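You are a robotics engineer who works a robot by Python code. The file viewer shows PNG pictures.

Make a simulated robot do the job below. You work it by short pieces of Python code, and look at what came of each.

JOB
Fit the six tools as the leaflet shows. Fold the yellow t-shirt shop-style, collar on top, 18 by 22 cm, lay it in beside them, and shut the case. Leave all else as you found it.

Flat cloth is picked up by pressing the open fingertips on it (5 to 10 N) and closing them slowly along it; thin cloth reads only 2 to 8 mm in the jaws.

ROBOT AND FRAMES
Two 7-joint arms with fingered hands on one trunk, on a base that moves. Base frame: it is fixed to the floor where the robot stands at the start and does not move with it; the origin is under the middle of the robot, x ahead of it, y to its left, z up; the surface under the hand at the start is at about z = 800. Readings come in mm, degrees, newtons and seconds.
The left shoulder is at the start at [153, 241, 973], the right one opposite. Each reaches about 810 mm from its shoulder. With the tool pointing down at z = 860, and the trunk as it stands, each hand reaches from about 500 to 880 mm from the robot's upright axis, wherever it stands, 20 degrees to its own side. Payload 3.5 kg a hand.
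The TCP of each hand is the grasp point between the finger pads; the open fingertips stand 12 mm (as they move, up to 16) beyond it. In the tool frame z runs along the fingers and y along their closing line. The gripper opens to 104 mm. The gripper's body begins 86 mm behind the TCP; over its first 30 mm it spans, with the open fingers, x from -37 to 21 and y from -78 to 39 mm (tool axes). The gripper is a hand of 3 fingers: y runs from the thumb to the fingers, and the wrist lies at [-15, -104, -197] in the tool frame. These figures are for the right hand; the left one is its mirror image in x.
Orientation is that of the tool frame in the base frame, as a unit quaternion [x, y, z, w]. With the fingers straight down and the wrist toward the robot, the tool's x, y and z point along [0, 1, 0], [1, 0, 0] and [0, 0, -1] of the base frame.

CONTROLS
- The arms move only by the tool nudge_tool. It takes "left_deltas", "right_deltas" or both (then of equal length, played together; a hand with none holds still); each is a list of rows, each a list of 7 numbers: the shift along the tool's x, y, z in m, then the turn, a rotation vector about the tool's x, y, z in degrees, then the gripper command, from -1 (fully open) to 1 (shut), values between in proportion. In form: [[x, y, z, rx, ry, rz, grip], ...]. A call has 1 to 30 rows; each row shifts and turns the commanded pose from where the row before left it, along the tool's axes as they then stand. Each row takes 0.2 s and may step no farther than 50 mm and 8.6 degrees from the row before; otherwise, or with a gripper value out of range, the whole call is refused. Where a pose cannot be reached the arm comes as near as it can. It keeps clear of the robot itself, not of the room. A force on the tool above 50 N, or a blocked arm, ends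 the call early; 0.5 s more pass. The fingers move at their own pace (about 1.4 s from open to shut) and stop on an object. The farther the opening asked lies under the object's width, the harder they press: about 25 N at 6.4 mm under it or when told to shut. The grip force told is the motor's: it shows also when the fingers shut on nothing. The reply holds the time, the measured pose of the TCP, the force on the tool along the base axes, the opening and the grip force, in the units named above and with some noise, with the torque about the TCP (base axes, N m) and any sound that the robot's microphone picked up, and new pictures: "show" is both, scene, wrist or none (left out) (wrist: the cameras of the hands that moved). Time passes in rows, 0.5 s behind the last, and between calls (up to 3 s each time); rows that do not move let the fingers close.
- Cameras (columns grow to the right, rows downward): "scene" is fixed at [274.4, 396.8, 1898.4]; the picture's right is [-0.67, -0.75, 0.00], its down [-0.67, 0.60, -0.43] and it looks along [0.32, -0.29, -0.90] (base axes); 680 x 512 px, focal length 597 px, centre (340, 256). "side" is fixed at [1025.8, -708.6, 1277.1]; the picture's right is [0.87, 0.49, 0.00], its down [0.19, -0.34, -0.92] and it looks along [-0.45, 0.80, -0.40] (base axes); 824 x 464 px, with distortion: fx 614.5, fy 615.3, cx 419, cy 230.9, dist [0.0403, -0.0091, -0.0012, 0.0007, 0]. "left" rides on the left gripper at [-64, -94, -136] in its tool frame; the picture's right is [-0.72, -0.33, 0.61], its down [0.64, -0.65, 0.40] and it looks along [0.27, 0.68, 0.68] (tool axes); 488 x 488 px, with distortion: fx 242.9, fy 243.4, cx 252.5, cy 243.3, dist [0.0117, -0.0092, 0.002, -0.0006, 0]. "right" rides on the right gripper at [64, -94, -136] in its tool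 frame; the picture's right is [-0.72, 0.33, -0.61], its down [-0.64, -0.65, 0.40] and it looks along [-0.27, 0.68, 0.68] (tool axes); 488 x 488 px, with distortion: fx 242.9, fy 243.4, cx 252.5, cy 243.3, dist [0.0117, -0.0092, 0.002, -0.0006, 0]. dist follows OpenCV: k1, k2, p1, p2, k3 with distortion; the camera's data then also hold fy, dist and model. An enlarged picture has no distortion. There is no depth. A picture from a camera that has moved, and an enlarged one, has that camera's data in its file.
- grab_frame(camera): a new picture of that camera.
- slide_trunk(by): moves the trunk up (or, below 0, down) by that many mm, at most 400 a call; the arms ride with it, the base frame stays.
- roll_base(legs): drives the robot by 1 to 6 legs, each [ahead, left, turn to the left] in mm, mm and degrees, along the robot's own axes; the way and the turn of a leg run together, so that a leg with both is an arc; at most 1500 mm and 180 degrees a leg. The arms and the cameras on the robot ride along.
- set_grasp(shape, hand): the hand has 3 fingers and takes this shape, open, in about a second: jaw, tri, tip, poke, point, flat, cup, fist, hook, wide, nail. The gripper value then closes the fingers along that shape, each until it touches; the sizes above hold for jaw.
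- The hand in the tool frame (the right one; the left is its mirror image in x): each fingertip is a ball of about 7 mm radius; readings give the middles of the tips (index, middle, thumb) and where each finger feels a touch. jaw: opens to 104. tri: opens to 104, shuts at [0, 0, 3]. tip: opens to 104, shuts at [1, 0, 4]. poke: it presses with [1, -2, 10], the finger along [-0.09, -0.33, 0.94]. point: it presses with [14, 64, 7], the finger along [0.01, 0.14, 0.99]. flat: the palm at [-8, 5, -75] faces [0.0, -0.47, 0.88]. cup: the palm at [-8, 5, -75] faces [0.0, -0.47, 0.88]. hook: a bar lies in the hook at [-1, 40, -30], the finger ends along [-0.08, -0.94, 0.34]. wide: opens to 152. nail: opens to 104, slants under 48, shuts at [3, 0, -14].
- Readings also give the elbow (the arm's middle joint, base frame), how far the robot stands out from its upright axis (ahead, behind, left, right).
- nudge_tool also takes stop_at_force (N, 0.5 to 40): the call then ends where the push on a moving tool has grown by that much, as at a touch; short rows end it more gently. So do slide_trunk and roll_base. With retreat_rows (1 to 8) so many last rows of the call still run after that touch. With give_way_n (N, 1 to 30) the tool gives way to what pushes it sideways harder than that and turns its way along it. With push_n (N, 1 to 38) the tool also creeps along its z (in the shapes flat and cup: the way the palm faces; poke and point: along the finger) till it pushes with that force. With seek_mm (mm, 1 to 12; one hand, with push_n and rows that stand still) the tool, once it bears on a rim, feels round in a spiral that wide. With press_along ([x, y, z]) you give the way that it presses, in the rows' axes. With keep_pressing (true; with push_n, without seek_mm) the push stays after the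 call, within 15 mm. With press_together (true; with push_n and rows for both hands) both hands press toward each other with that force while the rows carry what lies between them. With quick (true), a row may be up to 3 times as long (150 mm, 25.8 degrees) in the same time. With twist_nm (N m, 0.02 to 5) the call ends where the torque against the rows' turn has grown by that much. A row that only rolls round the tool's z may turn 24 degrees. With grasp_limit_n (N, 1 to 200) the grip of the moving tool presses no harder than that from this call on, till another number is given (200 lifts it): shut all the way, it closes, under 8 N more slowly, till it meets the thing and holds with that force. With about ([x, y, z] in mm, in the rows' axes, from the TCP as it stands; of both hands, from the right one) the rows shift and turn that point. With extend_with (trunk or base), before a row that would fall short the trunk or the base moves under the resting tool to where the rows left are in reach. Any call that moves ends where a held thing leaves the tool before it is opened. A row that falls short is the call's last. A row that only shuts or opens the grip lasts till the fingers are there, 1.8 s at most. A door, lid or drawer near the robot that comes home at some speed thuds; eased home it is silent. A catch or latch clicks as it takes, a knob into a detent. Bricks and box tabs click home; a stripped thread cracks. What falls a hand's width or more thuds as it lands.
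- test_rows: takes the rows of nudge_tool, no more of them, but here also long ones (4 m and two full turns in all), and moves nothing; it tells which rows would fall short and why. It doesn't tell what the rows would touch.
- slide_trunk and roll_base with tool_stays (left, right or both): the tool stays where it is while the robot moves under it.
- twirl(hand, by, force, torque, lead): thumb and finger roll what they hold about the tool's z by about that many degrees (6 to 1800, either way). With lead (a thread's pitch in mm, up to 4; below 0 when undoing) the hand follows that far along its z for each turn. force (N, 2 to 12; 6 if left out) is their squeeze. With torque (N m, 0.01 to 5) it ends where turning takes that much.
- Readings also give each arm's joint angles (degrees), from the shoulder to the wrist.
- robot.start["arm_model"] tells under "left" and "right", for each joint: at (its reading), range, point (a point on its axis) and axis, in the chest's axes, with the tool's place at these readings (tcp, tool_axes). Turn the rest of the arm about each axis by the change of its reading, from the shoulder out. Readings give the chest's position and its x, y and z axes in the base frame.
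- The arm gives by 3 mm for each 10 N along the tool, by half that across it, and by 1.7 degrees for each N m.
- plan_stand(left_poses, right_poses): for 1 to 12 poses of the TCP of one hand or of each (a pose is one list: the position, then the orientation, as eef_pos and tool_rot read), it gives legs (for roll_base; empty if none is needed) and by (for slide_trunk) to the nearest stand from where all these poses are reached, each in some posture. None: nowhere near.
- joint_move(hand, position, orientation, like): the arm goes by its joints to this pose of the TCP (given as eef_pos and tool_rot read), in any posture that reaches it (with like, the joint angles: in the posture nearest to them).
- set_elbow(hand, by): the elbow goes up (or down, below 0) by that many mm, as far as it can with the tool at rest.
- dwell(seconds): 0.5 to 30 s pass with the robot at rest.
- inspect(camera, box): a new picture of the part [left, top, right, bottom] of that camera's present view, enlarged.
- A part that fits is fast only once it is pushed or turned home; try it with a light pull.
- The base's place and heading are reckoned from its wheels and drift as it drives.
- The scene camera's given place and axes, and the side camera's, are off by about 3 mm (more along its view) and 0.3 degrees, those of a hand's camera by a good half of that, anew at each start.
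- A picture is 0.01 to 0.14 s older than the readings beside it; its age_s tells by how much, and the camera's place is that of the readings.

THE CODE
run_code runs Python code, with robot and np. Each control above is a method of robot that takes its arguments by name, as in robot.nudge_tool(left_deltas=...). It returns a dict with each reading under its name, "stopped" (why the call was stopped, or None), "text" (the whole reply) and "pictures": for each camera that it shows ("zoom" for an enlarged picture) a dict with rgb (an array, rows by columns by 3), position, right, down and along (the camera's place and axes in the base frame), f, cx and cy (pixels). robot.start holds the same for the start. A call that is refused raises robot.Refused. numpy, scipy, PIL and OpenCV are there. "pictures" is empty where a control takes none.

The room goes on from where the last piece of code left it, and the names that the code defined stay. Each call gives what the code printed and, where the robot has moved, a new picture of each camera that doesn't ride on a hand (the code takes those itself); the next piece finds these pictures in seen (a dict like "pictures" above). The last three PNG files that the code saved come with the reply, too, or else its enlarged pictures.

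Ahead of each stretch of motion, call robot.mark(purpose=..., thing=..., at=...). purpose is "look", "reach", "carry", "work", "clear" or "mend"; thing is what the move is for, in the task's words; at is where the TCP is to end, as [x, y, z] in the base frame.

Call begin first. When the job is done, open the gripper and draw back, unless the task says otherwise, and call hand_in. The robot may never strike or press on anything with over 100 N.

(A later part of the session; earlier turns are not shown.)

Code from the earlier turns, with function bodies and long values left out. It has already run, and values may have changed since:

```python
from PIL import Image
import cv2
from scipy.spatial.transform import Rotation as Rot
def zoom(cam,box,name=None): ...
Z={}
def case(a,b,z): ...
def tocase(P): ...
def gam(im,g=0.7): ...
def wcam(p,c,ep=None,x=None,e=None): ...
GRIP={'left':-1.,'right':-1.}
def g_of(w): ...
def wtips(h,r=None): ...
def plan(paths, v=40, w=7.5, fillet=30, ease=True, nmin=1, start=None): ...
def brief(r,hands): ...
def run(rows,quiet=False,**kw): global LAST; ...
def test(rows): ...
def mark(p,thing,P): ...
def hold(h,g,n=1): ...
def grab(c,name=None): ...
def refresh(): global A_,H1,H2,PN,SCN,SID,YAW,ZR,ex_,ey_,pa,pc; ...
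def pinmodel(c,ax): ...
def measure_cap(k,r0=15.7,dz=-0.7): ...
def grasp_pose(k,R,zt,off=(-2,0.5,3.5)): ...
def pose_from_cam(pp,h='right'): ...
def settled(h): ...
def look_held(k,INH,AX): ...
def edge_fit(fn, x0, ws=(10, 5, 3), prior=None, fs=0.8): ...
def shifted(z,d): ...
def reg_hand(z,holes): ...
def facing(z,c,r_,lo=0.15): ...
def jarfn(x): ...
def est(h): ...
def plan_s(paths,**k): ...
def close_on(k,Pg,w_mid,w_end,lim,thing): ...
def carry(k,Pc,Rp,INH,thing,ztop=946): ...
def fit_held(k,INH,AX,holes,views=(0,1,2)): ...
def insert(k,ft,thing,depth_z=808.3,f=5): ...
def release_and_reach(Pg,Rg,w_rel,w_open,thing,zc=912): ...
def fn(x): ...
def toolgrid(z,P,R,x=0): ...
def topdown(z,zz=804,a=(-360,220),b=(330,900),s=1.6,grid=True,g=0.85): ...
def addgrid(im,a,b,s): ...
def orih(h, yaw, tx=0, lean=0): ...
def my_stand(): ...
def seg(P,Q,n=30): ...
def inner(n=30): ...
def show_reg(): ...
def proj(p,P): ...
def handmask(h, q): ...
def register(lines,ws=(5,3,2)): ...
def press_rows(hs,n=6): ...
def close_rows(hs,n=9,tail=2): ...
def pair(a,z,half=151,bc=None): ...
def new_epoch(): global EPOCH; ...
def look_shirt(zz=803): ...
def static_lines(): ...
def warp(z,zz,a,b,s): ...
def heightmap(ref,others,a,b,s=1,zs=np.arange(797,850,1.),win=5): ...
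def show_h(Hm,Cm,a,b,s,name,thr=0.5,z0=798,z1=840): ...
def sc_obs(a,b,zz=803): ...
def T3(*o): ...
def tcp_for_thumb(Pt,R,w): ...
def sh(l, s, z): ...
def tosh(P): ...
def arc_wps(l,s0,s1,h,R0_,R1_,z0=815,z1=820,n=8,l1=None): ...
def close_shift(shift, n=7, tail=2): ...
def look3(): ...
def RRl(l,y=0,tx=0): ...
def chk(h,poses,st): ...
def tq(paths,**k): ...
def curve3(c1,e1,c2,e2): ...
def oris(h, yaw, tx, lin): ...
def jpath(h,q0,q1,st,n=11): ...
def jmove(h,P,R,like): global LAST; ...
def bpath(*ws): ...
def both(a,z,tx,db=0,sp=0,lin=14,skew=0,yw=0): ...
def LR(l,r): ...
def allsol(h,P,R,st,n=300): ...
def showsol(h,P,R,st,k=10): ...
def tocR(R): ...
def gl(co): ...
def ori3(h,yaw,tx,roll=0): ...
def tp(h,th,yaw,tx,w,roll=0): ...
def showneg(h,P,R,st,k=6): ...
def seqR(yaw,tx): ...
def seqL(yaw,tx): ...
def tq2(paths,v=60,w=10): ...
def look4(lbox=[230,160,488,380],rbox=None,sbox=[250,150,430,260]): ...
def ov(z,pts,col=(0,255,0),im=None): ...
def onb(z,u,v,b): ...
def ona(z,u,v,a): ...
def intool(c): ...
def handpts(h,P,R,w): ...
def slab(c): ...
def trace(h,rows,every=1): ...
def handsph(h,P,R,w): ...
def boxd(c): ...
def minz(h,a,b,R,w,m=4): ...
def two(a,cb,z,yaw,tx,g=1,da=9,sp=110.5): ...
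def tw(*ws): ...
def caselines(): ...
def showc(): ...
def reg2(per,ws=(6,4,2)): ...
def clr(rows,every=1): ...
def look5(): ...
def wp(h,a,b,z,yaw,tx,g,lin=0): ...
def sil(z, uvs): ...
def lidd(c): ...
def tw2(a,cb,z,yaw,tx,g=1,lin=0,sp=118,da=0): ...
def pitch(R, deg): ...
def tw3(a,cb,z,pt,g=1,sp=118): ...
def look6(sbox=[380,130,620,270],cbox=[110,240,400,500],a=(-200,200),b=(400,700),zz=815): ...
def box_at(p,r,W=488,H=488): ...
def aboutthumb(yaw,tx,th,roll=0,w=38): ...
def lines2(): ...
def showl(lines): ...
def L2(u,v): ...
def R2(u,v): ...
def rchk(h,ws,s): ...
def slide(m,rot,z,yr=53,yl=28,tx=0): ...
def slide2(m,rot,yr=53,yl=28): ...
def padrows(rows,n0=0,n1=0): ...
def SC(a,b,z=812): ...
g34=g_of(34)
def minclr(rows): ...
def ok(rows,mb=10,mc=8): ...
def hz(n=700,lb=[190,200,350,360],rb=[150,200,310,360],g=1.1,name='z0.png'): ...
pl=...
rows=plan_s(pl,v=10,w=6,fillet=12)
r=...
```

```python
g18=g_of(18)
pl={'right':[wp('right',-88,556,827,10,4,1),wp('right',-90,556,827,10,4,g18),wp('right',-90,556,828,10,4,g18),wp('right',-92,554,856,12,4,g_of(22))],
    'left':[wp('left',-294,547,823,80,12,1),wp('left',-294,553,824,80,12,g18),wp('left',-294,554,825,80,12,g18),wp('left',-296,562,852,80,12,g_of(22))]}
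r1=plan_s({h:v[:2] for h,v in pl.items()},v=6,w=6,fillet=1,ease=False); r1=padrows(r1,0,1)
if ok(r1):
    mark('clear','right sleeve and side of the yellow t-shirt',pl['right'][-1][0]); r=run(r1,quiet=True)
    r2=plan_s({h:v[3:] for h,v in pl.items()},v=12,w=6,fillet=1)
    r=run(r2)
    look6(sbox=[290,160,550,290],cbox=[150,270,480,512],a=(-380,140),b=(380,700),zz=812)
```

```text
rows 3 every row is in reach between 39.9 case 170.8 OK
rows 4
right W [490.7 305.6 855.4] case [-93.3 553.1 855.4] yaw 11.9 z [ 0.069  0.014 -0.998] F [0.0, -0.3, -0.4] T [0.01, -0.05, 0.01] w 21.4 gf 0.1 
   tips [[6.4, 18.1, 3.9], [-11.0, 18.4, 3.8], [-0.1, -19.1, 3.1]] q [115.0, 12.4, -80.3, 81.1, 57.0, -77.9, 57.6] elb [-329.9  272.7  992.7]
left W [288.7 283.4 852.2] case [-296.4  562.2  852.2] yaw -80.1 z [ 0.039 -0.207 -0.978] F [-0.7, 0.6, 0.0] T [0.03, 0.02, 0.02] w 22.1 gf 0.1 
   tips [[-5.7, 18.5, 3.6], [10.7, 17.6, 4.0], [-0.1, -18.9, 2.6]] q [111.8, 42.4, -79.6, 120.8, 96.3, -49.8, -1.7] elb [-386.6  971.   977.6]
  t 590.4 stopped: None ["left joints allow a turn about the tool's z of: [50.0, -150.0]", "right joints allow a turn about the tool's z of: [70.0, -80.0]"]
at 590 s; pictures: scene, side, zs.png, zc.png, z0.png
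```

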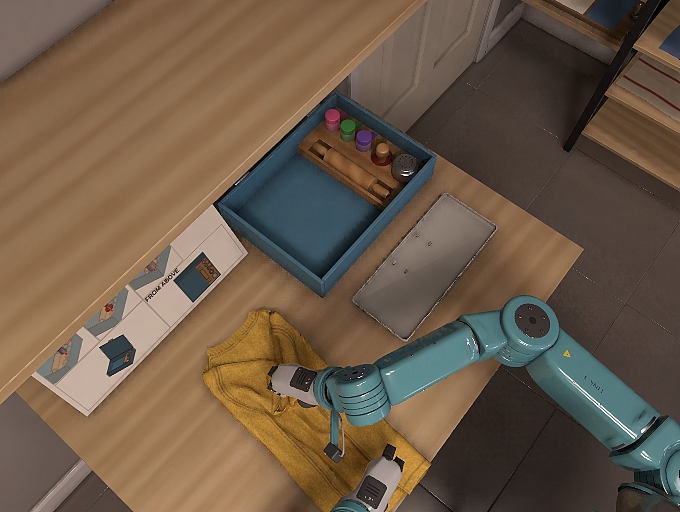

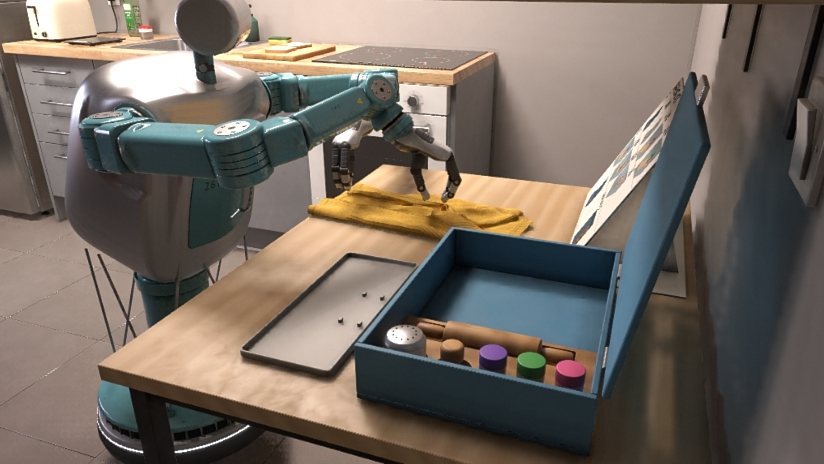

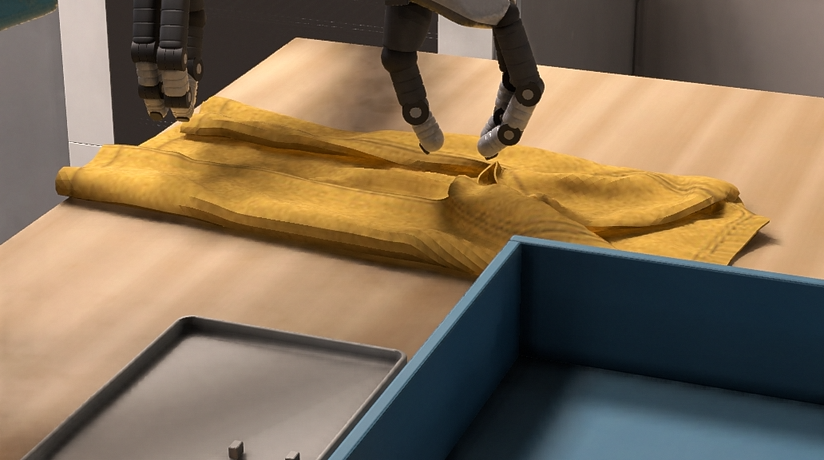

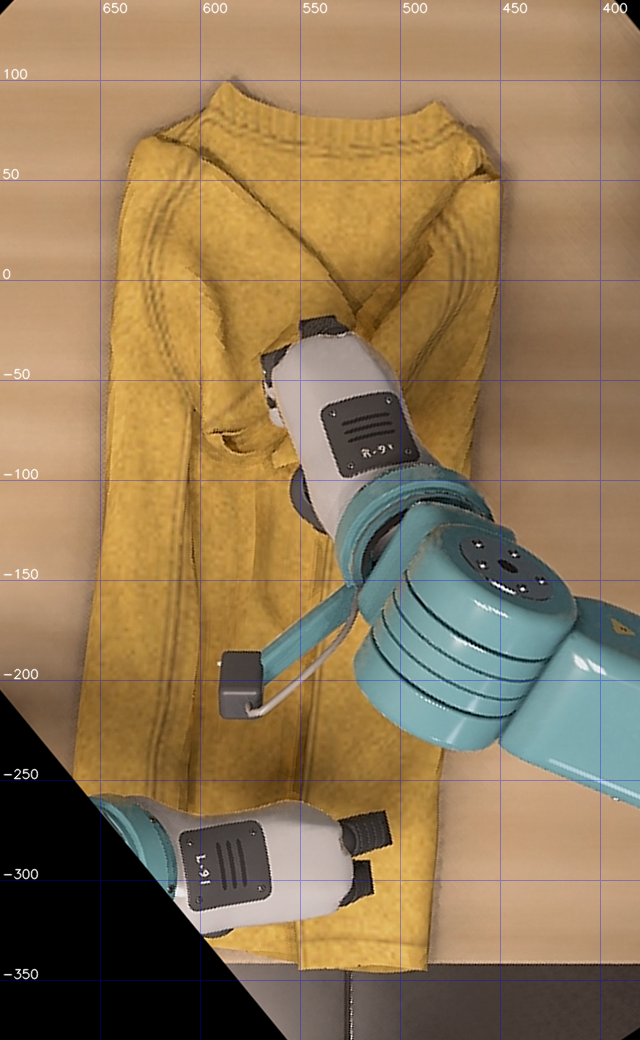

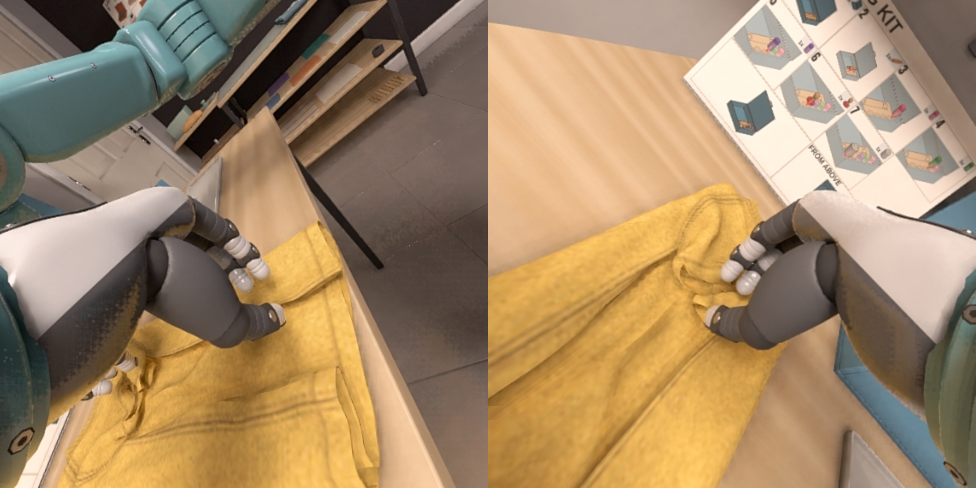

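```python
pl={'right':[wp('right',-120,480,880,30,5,g_of(28)),wp('right',-190,440,890,52,5,g34)],
    'left':[wp('left',-280,650,880,65,8,g_of(28)),wp('left',-215,700,890,45,5,g34)]}
rows=plan_s(pl,v=35,w=7)
if ok(rows):
    mark('reach','left sleeve and side of the yellow t-shirt',pl['left'][-1][0]); r=run(rows)
    look6(sbox=[290,160,550,290],cbox=[150,270,480,512],a=(-380,140),b=(400,720),zz=812)
    Image.fromarray(topdown(Z['sc'],812,a=(-360,120),b=(420,700),s=2.4)).save('zc.png')
```

```text
rows 8 every row is in reach between 32.4 case 142.5 OK
rows 8
right W [413.4 179.  890. ] case [-189.2  439.9  890. ] yaw 52.0 z [ 0.059  0.068 -0.996] F [0.1, -0.1, 0.1] T [0.01, 0.01, 0.02] w 33.5 gf 0.1 
   tips [[5.9, 24.1, 3.5], [-11.5, 21.9, 4.2], [-0.2, -24.6, 3.0]] q [110.4, 44.5, -68.8, 107.1, 86.9, -68.3, 11.4] elb [-396.4  111.   980.2]
left W [348.4 432.4 889.8] case [-214.5  700.2  889.8] yaw -45.0 z [ 0.059 -0.061 -0.996] F [0.6, -0.6, 0.0] T [0.04, -0.02, 0.02] w 33.2 gf 0.1 
   tips [[-5.7, 24.4, 3.9], [10.9, 23.7, 3.3], [0.4, -23.8, 3.2]] q [119.3, 55.8, -79.1, 116.0, 89.1, -63.3, 18.5] elb [-440.3 1022.5 1008.7]
  t 592.5 stopped: None ["left joints allow a turn about the tool's z of: [170.0, -180.0]", "right joints allow a turn about the tool's z of: [190.0, -150.0]"]
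at 593 s; pictures: scene, side, zs.png, z0.png, zc.png
```

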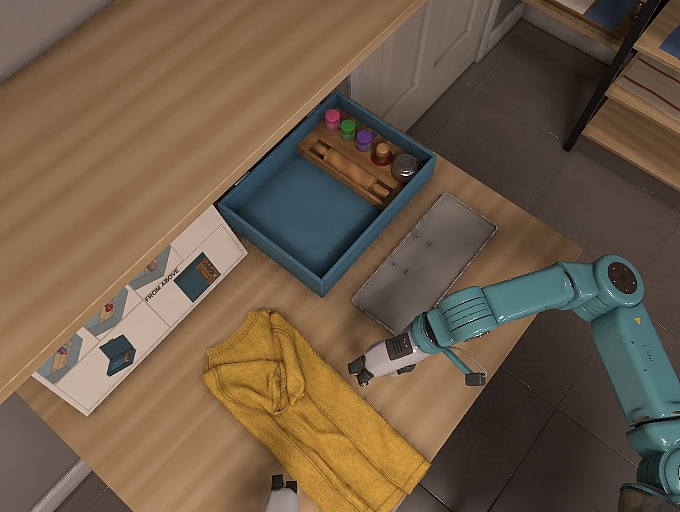

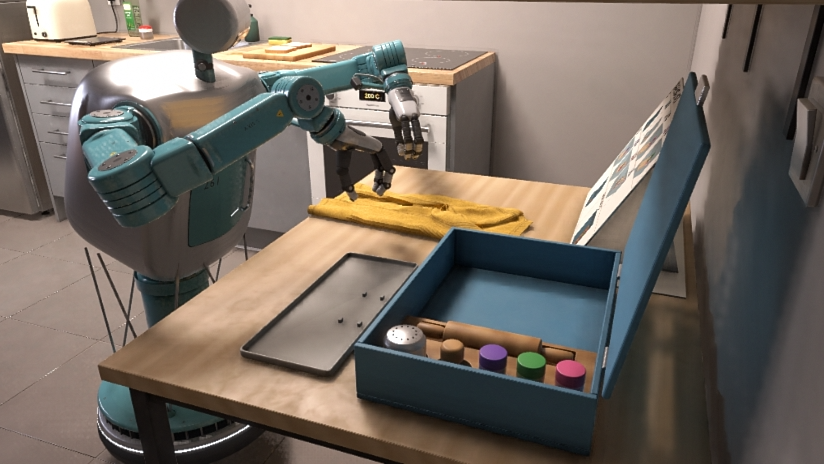

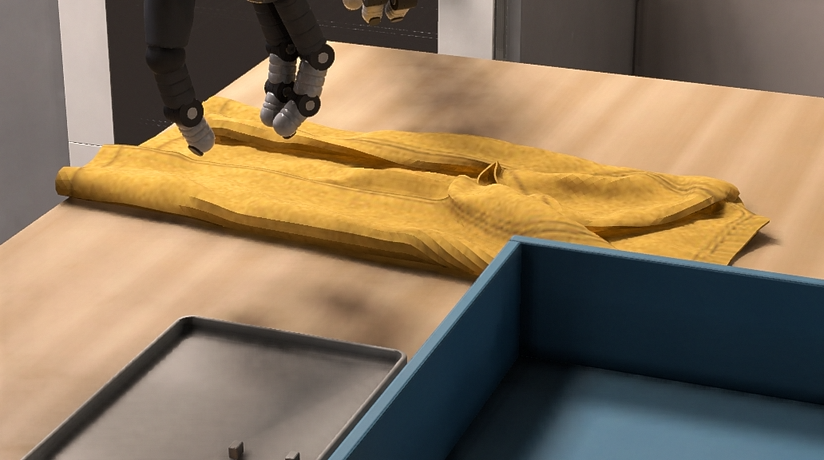

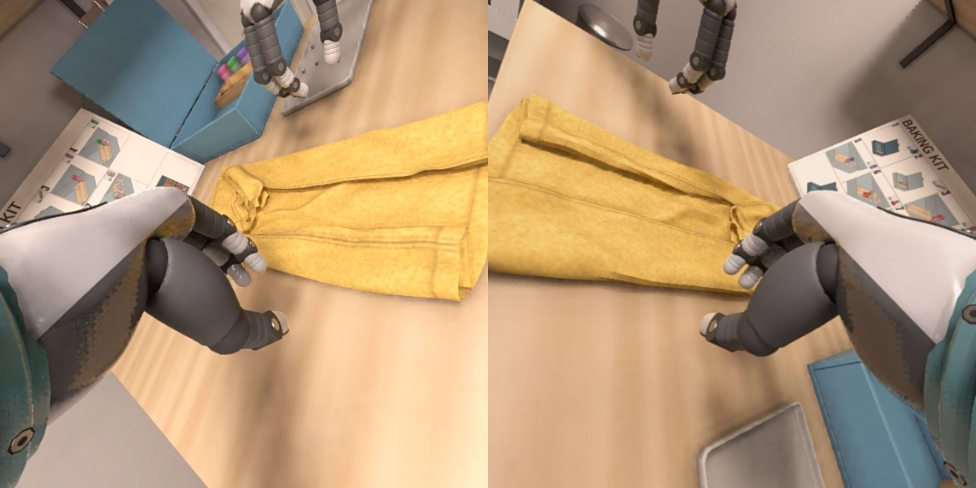

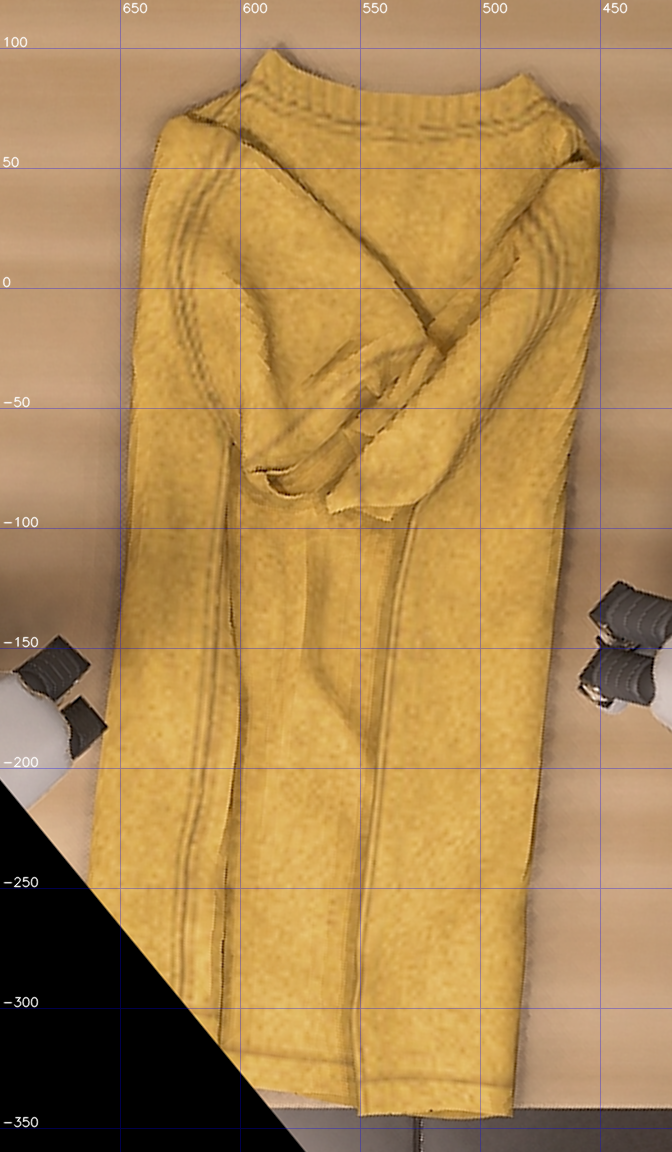

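```python
pl={'right':[wp('right',-285,480,885,70,5,g34),wp('right',-290,570,868,78,5,g34),wp('right',-286,612,848,80,4,g34)],
    'left':[wp('left',-115,660,885,30,5,g34),wp('left',-80,605,870,18,4,g34),wp('left',-76,587,850,15,3,g34)]}
rows=plan_s(pl,v=35,w=7)
if ok(rows):
    mark('reach','left sleeve and side of the yellow t-shirt',pl['left'][-1][0]); r=run(rows)
    look6(sbox=[300,160,500,272],cbox=[200,330,430,512],a=(-380,140),b=(400,720),zz=812)
    hz(lb=[200,220,350,370],rb=[130,220,290,380],name='z1.png',g=1.25)
    H_,C_=heightmap(Z['l'],[Z['l2'] if False else Z['s'],Z['sc']],(-150,-20),(520,650),s=2,zs=np.arange(798,832,0.5),win=3)
    show_h(H_,C_,(-150,-20),(520,650),2,'hm.png',z0=798,z1=828)
    im=Image.open('hm.png'); im.resize((im.width*3,im.height*3),Image.NEAREST).save('hm.png')
    im=Image.open('zs.png'); im.save('zs.png')
```

```text
rows 9 every row is in reach between 32.2 case 193.3 OK
rows 9
right W [289.6 335.2 848.2] case [-287.5  613.2  848.2] yaw 80.1 z [ 0.011  0.063 -0.998] F [0.6, 0.0, -0.2] T [-0.03, 0.05, 0.01] w 33.5 gf 0.0 
   tips [[5.9, 24.1, 3.5], [-11.5, 21.9, 4.2], [-0.2, -24.6, 3.0]] q [109.3, 20.2, -74.9, 106.9, 87.2, -63.9, 7.0] elb [-340.4  227.7  970.7]
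left W [502.1 343.7 850.2] case [-76.3 589.  850.2] yaw -15.1 z [ 0.055 -0.012 -0.998] F [0.7, 0.2, -0.4] T [0.03, 0.02, 0.03] w 33.4 gf 0.0 
   tips [[-5.7, 24.4, 3.9], [10.9, 23.7, 3.3], [-0.6, -25.4, 3.2]] q [119.6, 19.8, -88.9, 81.3, 66.1, -68.0, 51.6] elb [-339.5  860.  1018.3]
  t 594.8 stopped: None ["left joints allow a turn about the tool's z of: [80.0, -80.0]", "right joints allow a turn about the tool's z of: [130.0, -30.0]"]
at 595 s; pictures: scene, side, z1.png, hm.png, zs.png
```

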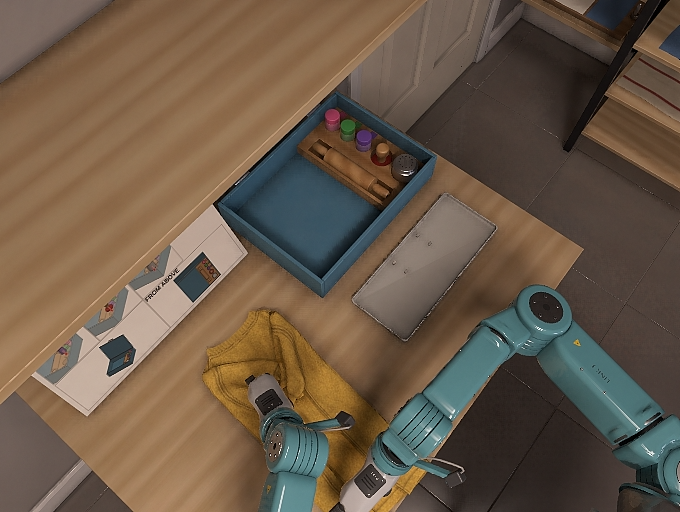

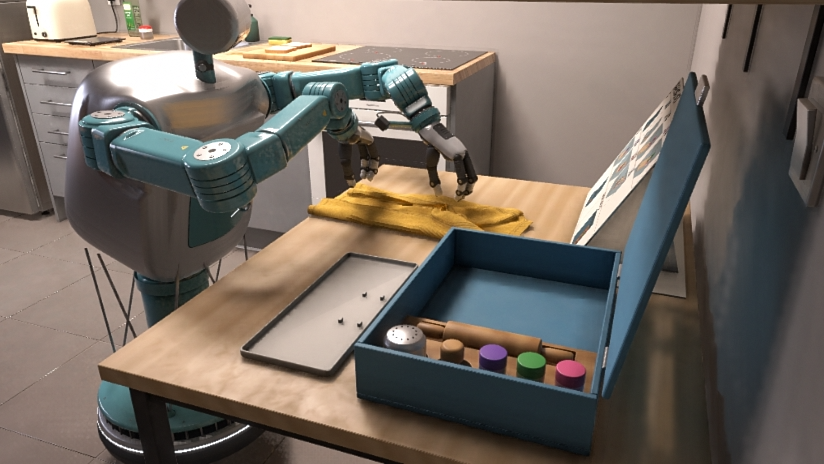

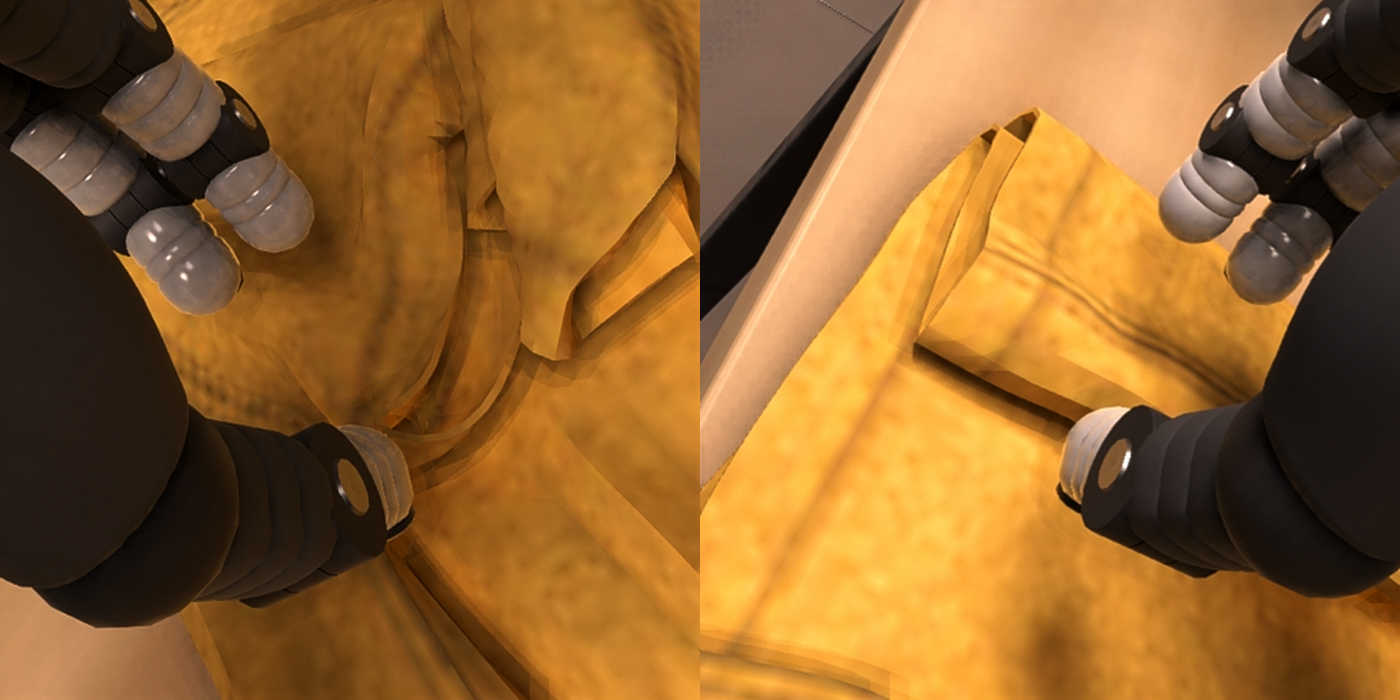

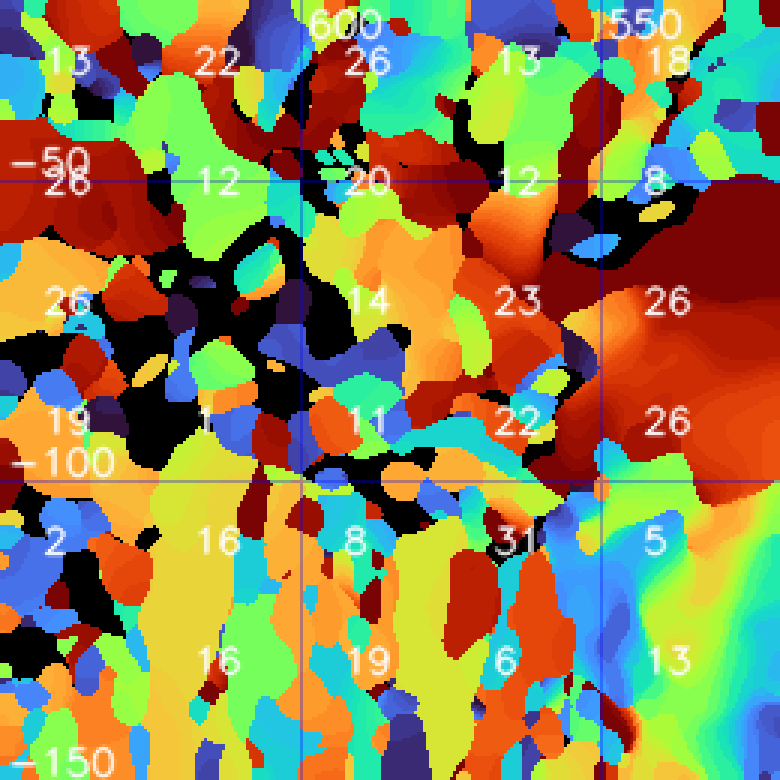

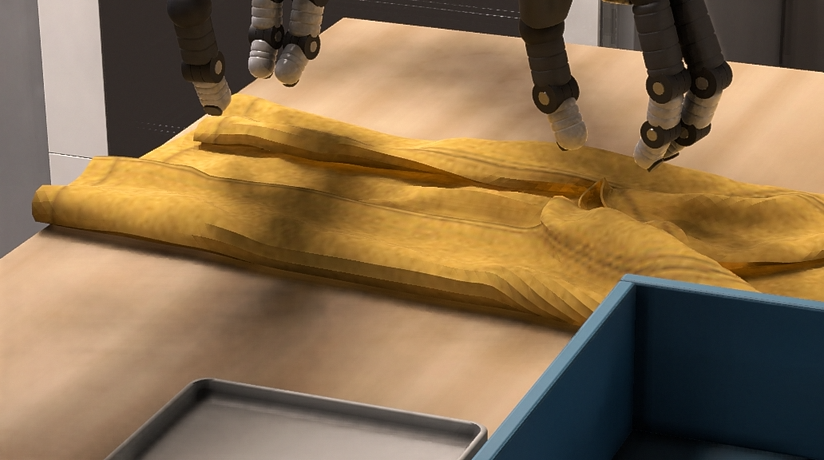

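```python
pl={'right':[wp('right',-286,613,826,80,3,g34),wp('right',-286,613,817.6,80,3,g34)],
    'left':[wp('left',-75,591,830,15,1,g34),wp('left',-75,591,821.3,15,1,g34)]}
rows=plan_s(pl,v=14,w=6,fillet=3)
if ok(rows):
    mark('reach','left sleeve and side of the yellow t-shirt',pl['left'][-1][0]); r=run(rows,quiet=True)
    for h in('right','left'):
        P,R=est(h); print(h,tocase(P),[tocase(P+R@np.array(t_)).tolist() for t_ in r[h+'_fingertips']],r[h+'_ft_force'])
    hz(name='z1.png')
    mark('work','left sleeve and side of the yellow t-shirt',case(-72,585,845))
    r=run(close_shift({'right':6,'left':3},n=6,tail=3),grasp_limit_n=10)
    pl={'right':[wp('right',-286,609,840,80,8,1)],'left':[wp('left',-72,583,847,15,1,1)]}
    rows=plan_s(pl,v=10,w=6,fillet=3)
    if ok(rows): r=run(rows); hz(lb=[170,170,390,390],rb=[110,170,330,390]); zoom('side',[300,160,500,272],'zs.png')
```

```text
rows 4 every row is in reach between 33.8 case 194.6 OK
right [-285.1  611.2  819.6] [[-286.8, 636.1, 817.5], [-270.0, 631.0, 816.6], [-289.0, 587.1, 815.2]] [0.5, -0.2, -0.5]
left [-75.  591.  820.2] [[-52.8, 579.2, 816.7], [-49.2, 595.4, 817.2], [-99.6, 597.0, 816.6]] [-0.5, -0.1, 0.6]
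rows 9
right W [291.  340.7 819. ] case [-285.4  618.4  819. ] yaw 80.1 z [ 0.004  0.058 -0.998] F [-1.0, 0.4, 0.2] T [0.01, 0.01, -0.02] w 7.2 gf 10.1 
   tips [[5.8, 10.0, 2.1], [-11.0, 7.0, 2.0], [1.0, -3.6, 0.0]] q [106.3, 19.5, -76.8, 106.2, 84.1, -62.1, 6.4] elb [-335.1  232.5  950.9]
left W [506.6 345.4 820.9] case [-71.5 589.9 820.9] yaw -15.0 z [ 0.014 -0.008 -1.   ] F [-0.9, -0.3, -0.1] T [0.01, -0.01, -0.04] w 9.1 gf 10.4 
   tips [[-6.9, 8.6, 3.5], [10.1, 8.9, 1.6], [-1.1, -4.9, 1.0]] q [117.9, 19.1, -91.0, 78.7, 67.3, -65.7, 50.3] elb [-335.4  858.8 1002.1]
  t 599.9 stopped: None ['left_mean force: [0.21, -0.09, 0.18]', 'right_mean force: [-0.03, 0.22, 0.18]', "left joints allow a turn about the tool's z of: [70.0, -80.0]", "right joints allow a turn about the tool's z of: [140.0, -30.0]"]
rows 4 every row is in reach between 38.6 case 191.8 OK
rows 4
right W [292.4 330.7 842.3] case [-285.4  608.3  842.3] yaw 80.0 z [ 0.028  0.133 -0.991] F [-1.3, -0.2, -0.7] T [0.0, 0.01, 0.02] w 6.8 gf 9.6 
   tips [[5.8, 10.0, 2.1], [-10.7, 7.8, 3.1], [1.0, -3.6, 0.0]] q [105.9, 23.5, -73.8, 110.1, 84.7, -60.3, 6.2] elb [-340.9  209.5  953.5]
left W [507.4 338.2 847.1] case [-71.9 582.7 847.1] yaw -14.9 z [ 0.023 -0.002 -1.   ] F [0.1, -0.1, -0.1] T [0.0, 0.01, 0.02] w 9.0 gf 10.2 
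   tips [[-6.9, 8.6, 3.5], [10.1, 8.9, 1.6], [-1.1, -4.9, 1.0]] q [120.1, 17.4, -89.4, 76.9, 68.9, -68.2, 49.1] elb [-335.7  848.7 1016.2]
  t 601.3 stopped: None ["left joints allow a turn about the tool's z of: [70.0, -80.0]", "right joints allow a turn about the tool's z of: [140.0, -30.0]"]
at 602 s; pictures: scene, side, z1.png, z0.png, zs.png
```

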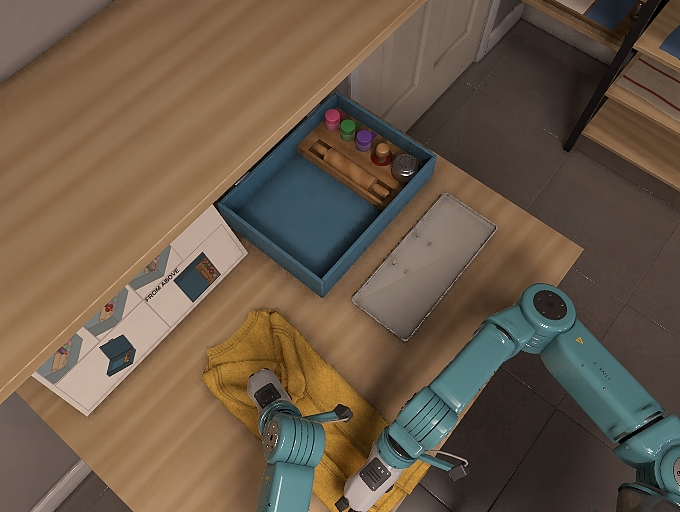

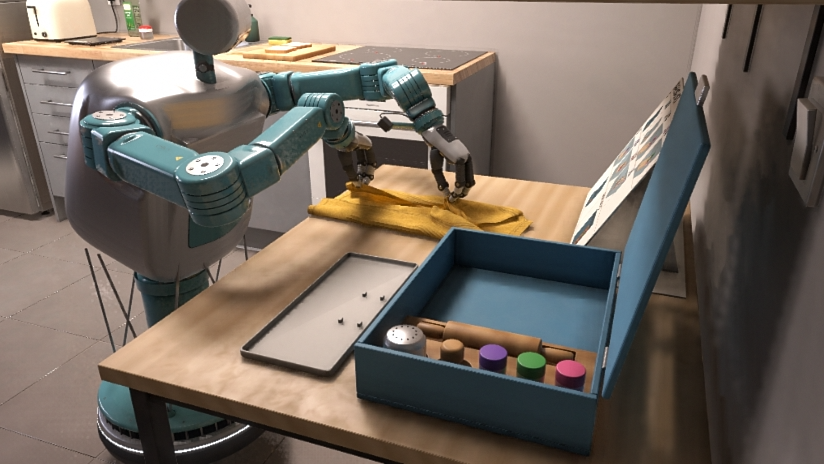

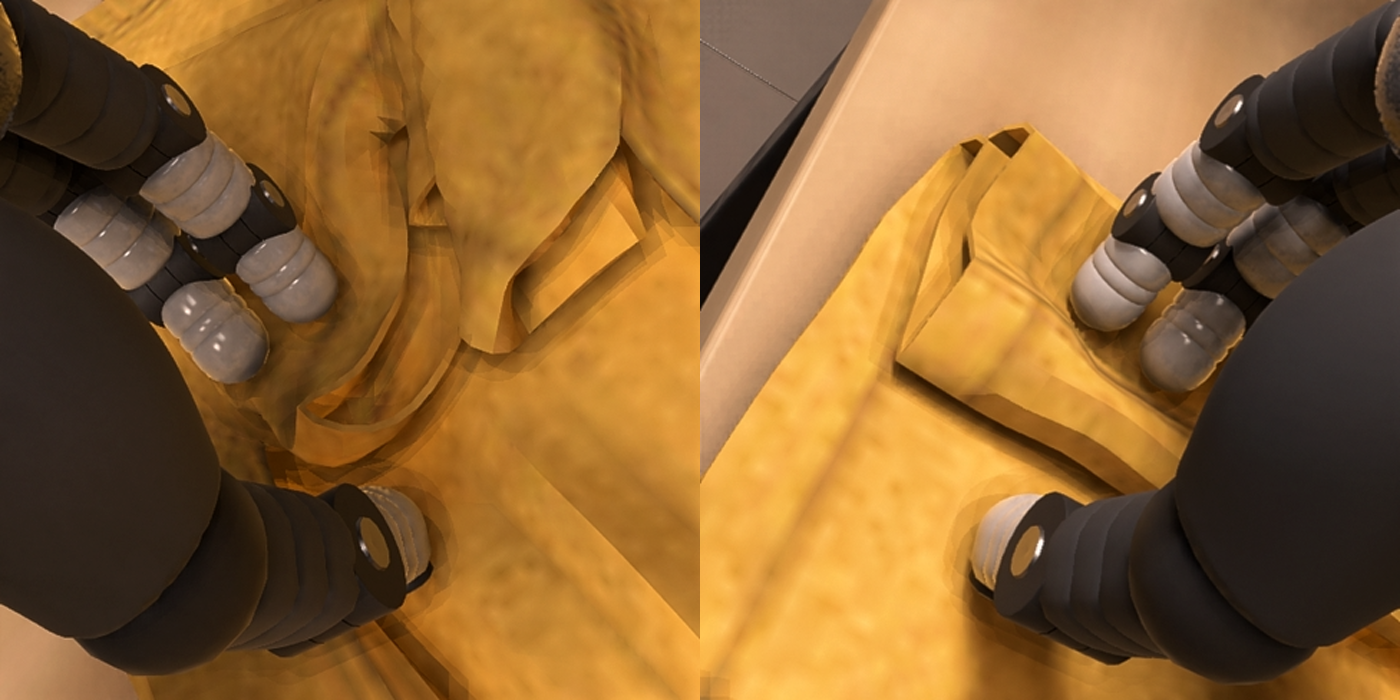

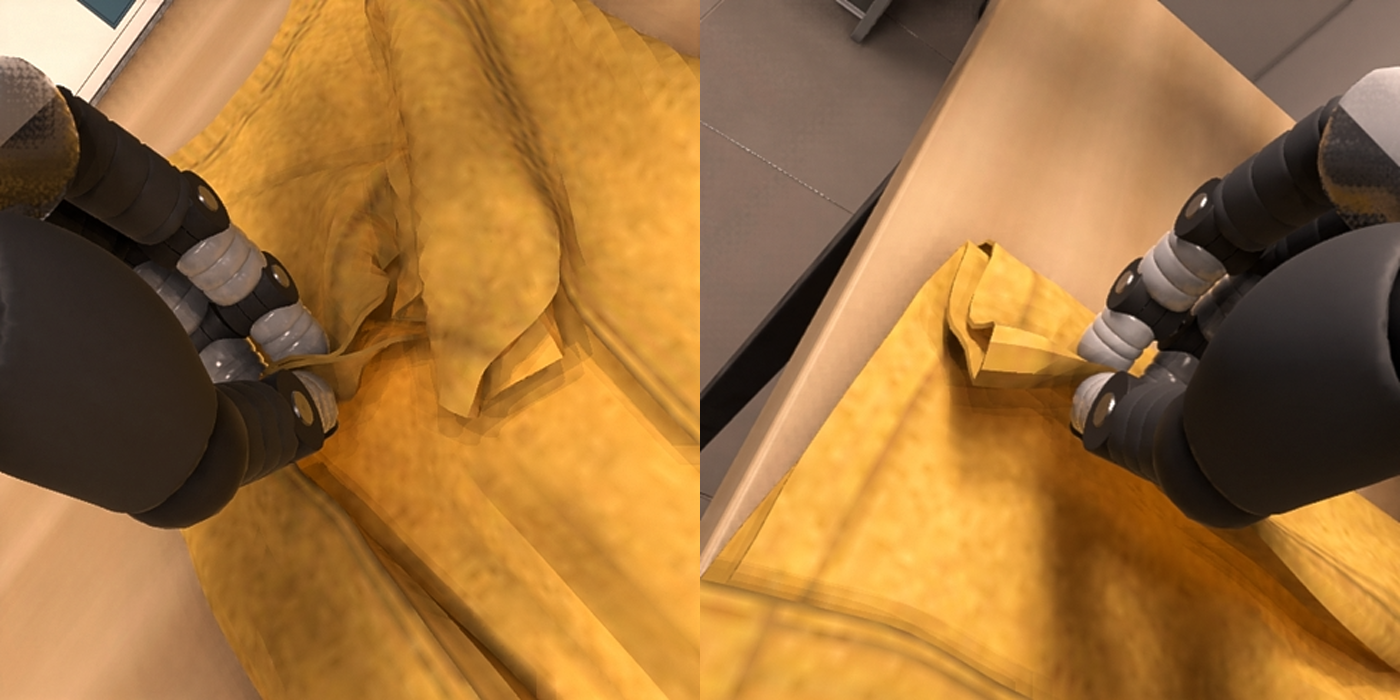

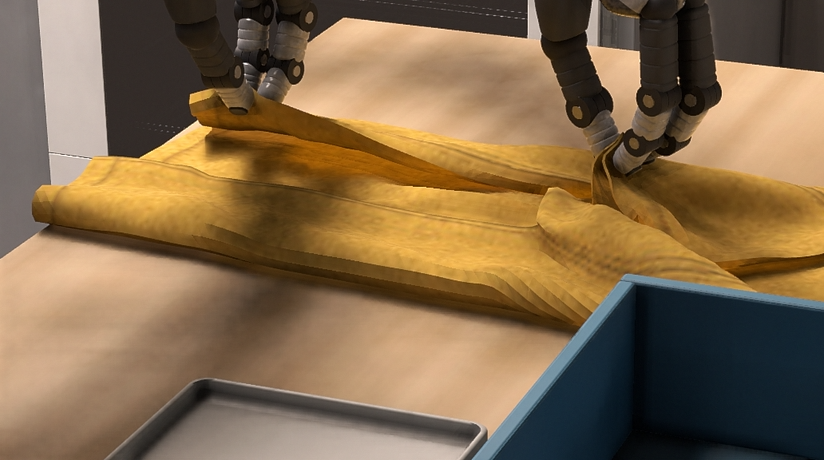

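```python
pl={'right':[wp('right',-287,594,846,80,10,1),wp('right',-287,584,840,80,12,1),wp('right',-286,583,828,80,12,1)],
    'left':[wp('left',-70,565,866,15,2,1),wp('left',-69,544,860,15,2,1),wp('left',-70,539,845,15,2,1)]}
rows=plan_s(pl,v=10,w=6,fillet=10)
if ok(rows):
    mark('work','left sleeve and side of the yellow t-shirt',pl['left'][-1][0]); r=run(rows)
    look6(sbox=[290,160,550,290],cbox=[150,270,480,512],a=(-380,140),b=(400,720),zz=812)
    Image.fromarray(topdown(Z['sc'],812,a=(-360,120),b=(420,700),s=2.4)).save('zc.png')
```

```text
rows 8 every row is in reach between 43.0 case 148.5 OK
rows 8
right W [295.  305.4 827.2] case [-286.8  582.9  827.2] yaw 80.2 z [ 0.035  0.202 -0.979] F [-0.4, -0.3, -0.3] T [-0.03, 0.03, -0.01] w 6.8 gf 10.6 
   tips [[5.8, 10.0, 2.1], [-10.7, 7.8, 3.1], [1.0, -3.6, 0.0]] q [101.7, 30.7, -73.4, 115.0, 84.5, -55.2, 2.9] elb [-360.3  174.   935.5]
left W [517.  294.2 845.9] case [-69.2 537.7 845.9] yaw -14.9 z [ 0.027 -0.009 -1.   ] F [0.5, 0.9, -0.2] T [0.0, -0.02, -0.02] w 8.9 gf 10.0 
   tips [[-6.9, 8.6, 3.5], [10.0, 8.3, 2.0], [-1.1, -4.9, 1.0]] q [119.4, 10.1, -88.9, 70.8, 67.4, -68.4, 50.6] elb [-329.   811.5 1012.7]
  t 603.6 stopped: None ["left joints allow a turn about the tool's z of: [70.0, -60.0]", "right joints allow a turn about the tool's z of: [140.0, -30.0]"]
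at 604 s; pictures: scene, side, zs.png, z0.png, zc.png
```

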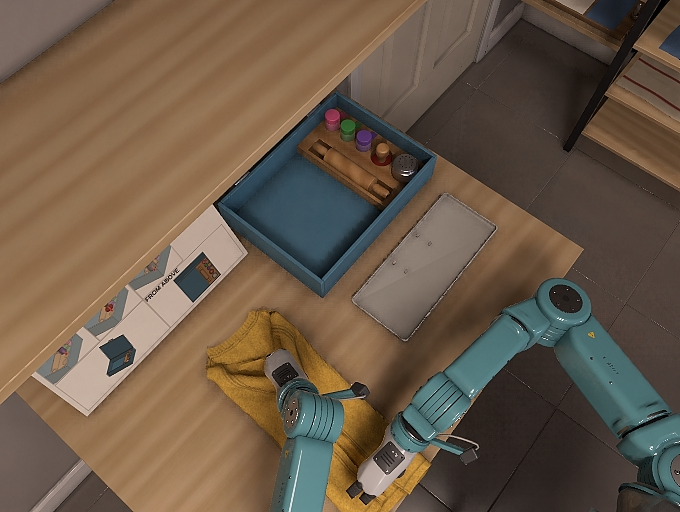

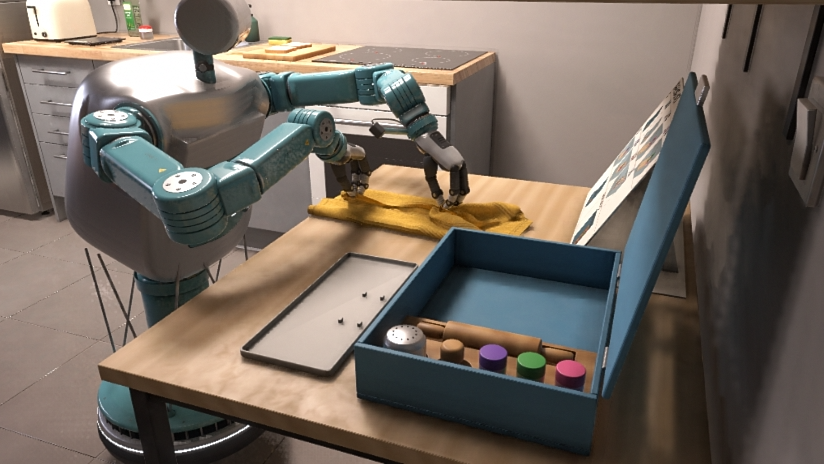

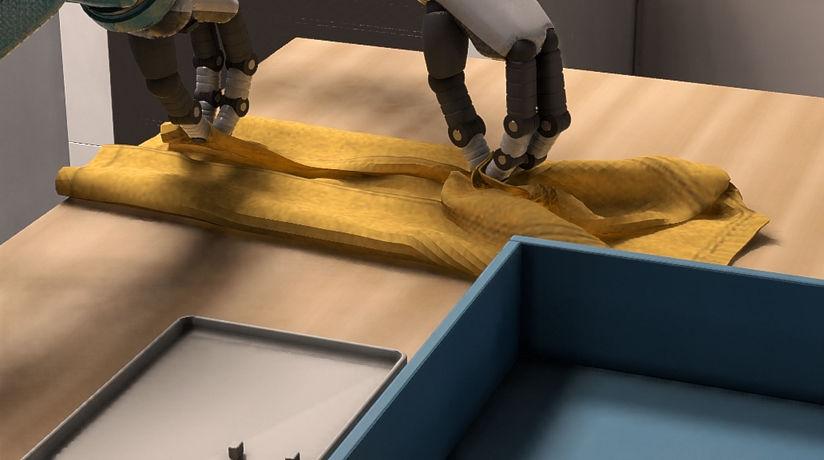

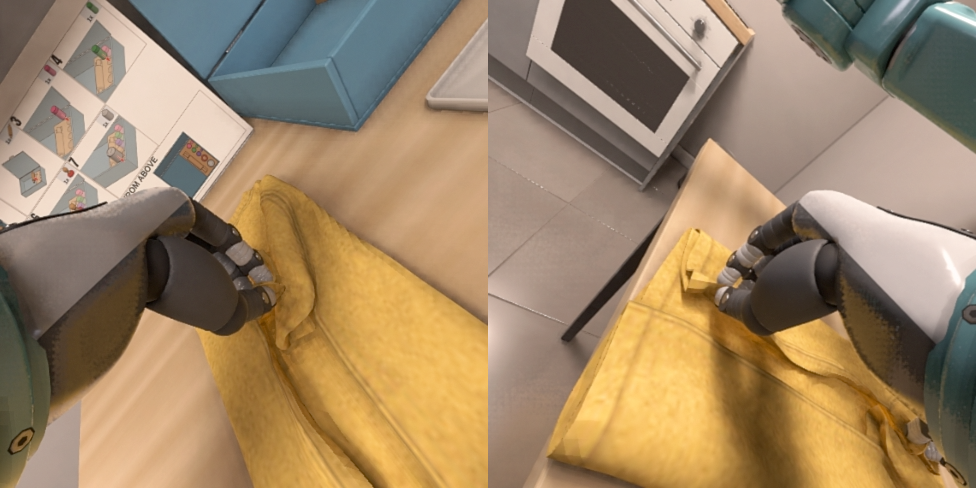

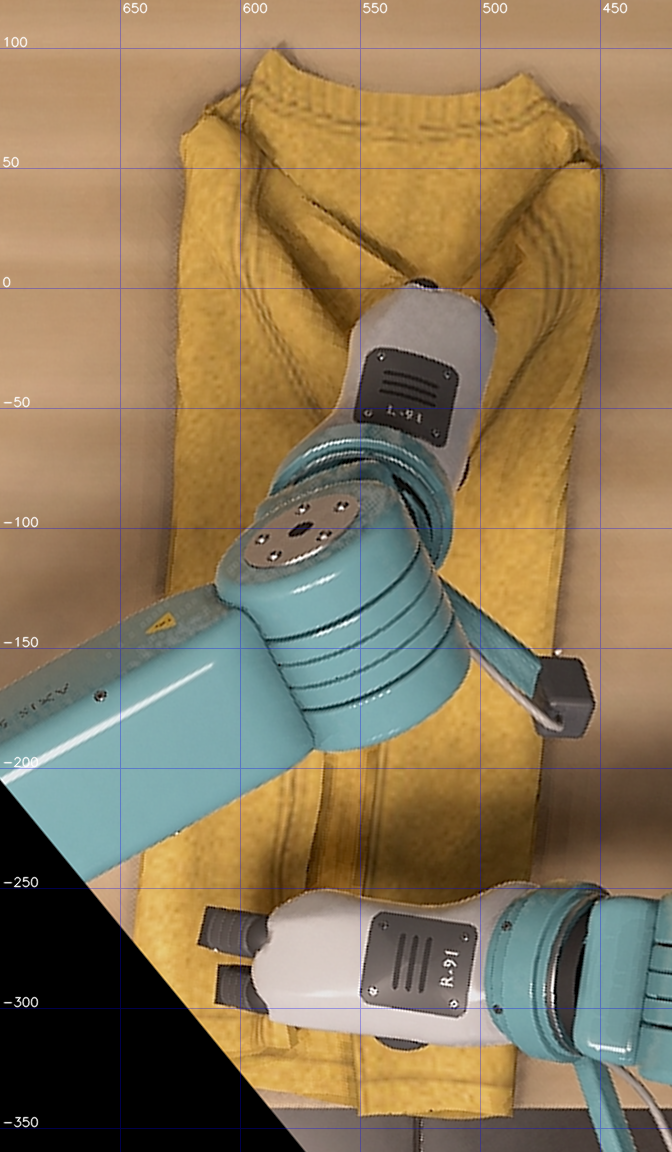

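```python
g22=g_of(22)
pl={'right':[wp('right',-286,585,823,80,12,1),wp('right',-286,581,824,80,12,g22),wp('right',-288,572,855,80,12,g_of(26))],
    'left':[wp('left',-70,540,838,15,2,1),wp('left',-71,540,838,15,2,g22),wp('left',-72,544,870,17,2,g_of(26))]}
r1=plan_s({h:v[:2] for h,v in pl.items()},v=6,w=6,fillet=1,ease=False); r1=padrows(r1,0,1)
if ok(r1):
    mark('clear','left sleeve and side of the yellow t-shirt',pl['left'][-1][0]); r=run(r1,quiet=True)
    r2=plan_s({h:v[2:] for h,v in pl.items()},v=12,w=6,fillet=1)
    r=run(r2)
    look6(sbox=[290,160,550,290],cbox=[150,270,480,512],a=(-380,140),b=(400,720),zz=812)
    Image.fromarray(topdown(Z['sc'],812,a=(-360,120),b=(420,700),s=2.4)).save('zc.png')
```

```text
rows 4 every row is in reach between 43.8 case 146.9 OK
rows 5
right W [295.3 293.8 855.6] case [-288.3  571.4  855.6] yaw 79.9 z [ 0.036  0.202 -0.979] F [0.6, 0.2, -0.6] T [0.0, -0.02, 0.0] w 23.3 gf 0.1 
   tips [[6.4, 19.9, 3.7], [-10.8, 20.2, 4.8], [-1.0, -20.6, 3.8]] q [104.2, 32.3, -70.5, 115.9, 88.3, -57.9, 3.1] elb [-362.4  167.1  947.2]
left W [513.7 300.5 870.5] case [-71.4 544.5 870.5] yaw -16.8 z [ 0.036 -0.013 -0.999] F [-0.1, -0.5, 0.2] T [-0.01, 0.02, -0.01] w 26.1 gf 0.0 
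   tips [[-5.6, 19.4, 2.8], [10.9, 19.5, 3.5], [0.6, -20.3, 3.6]] q [121.7, 11.4, -88.2, 71.6, 70.0, -68.7, 47.8] elb [-331.3  819.3 1027.1]
  t 606.4 stopped: None ["left joints allow a turn about the tool's z of: [60.0, -70.0]", "right joints allow a turn about the tool's z of: [150.0, -40.0]"]
at 606 s; pictures: scene, side, zs.png, z0.png, zc.png
```

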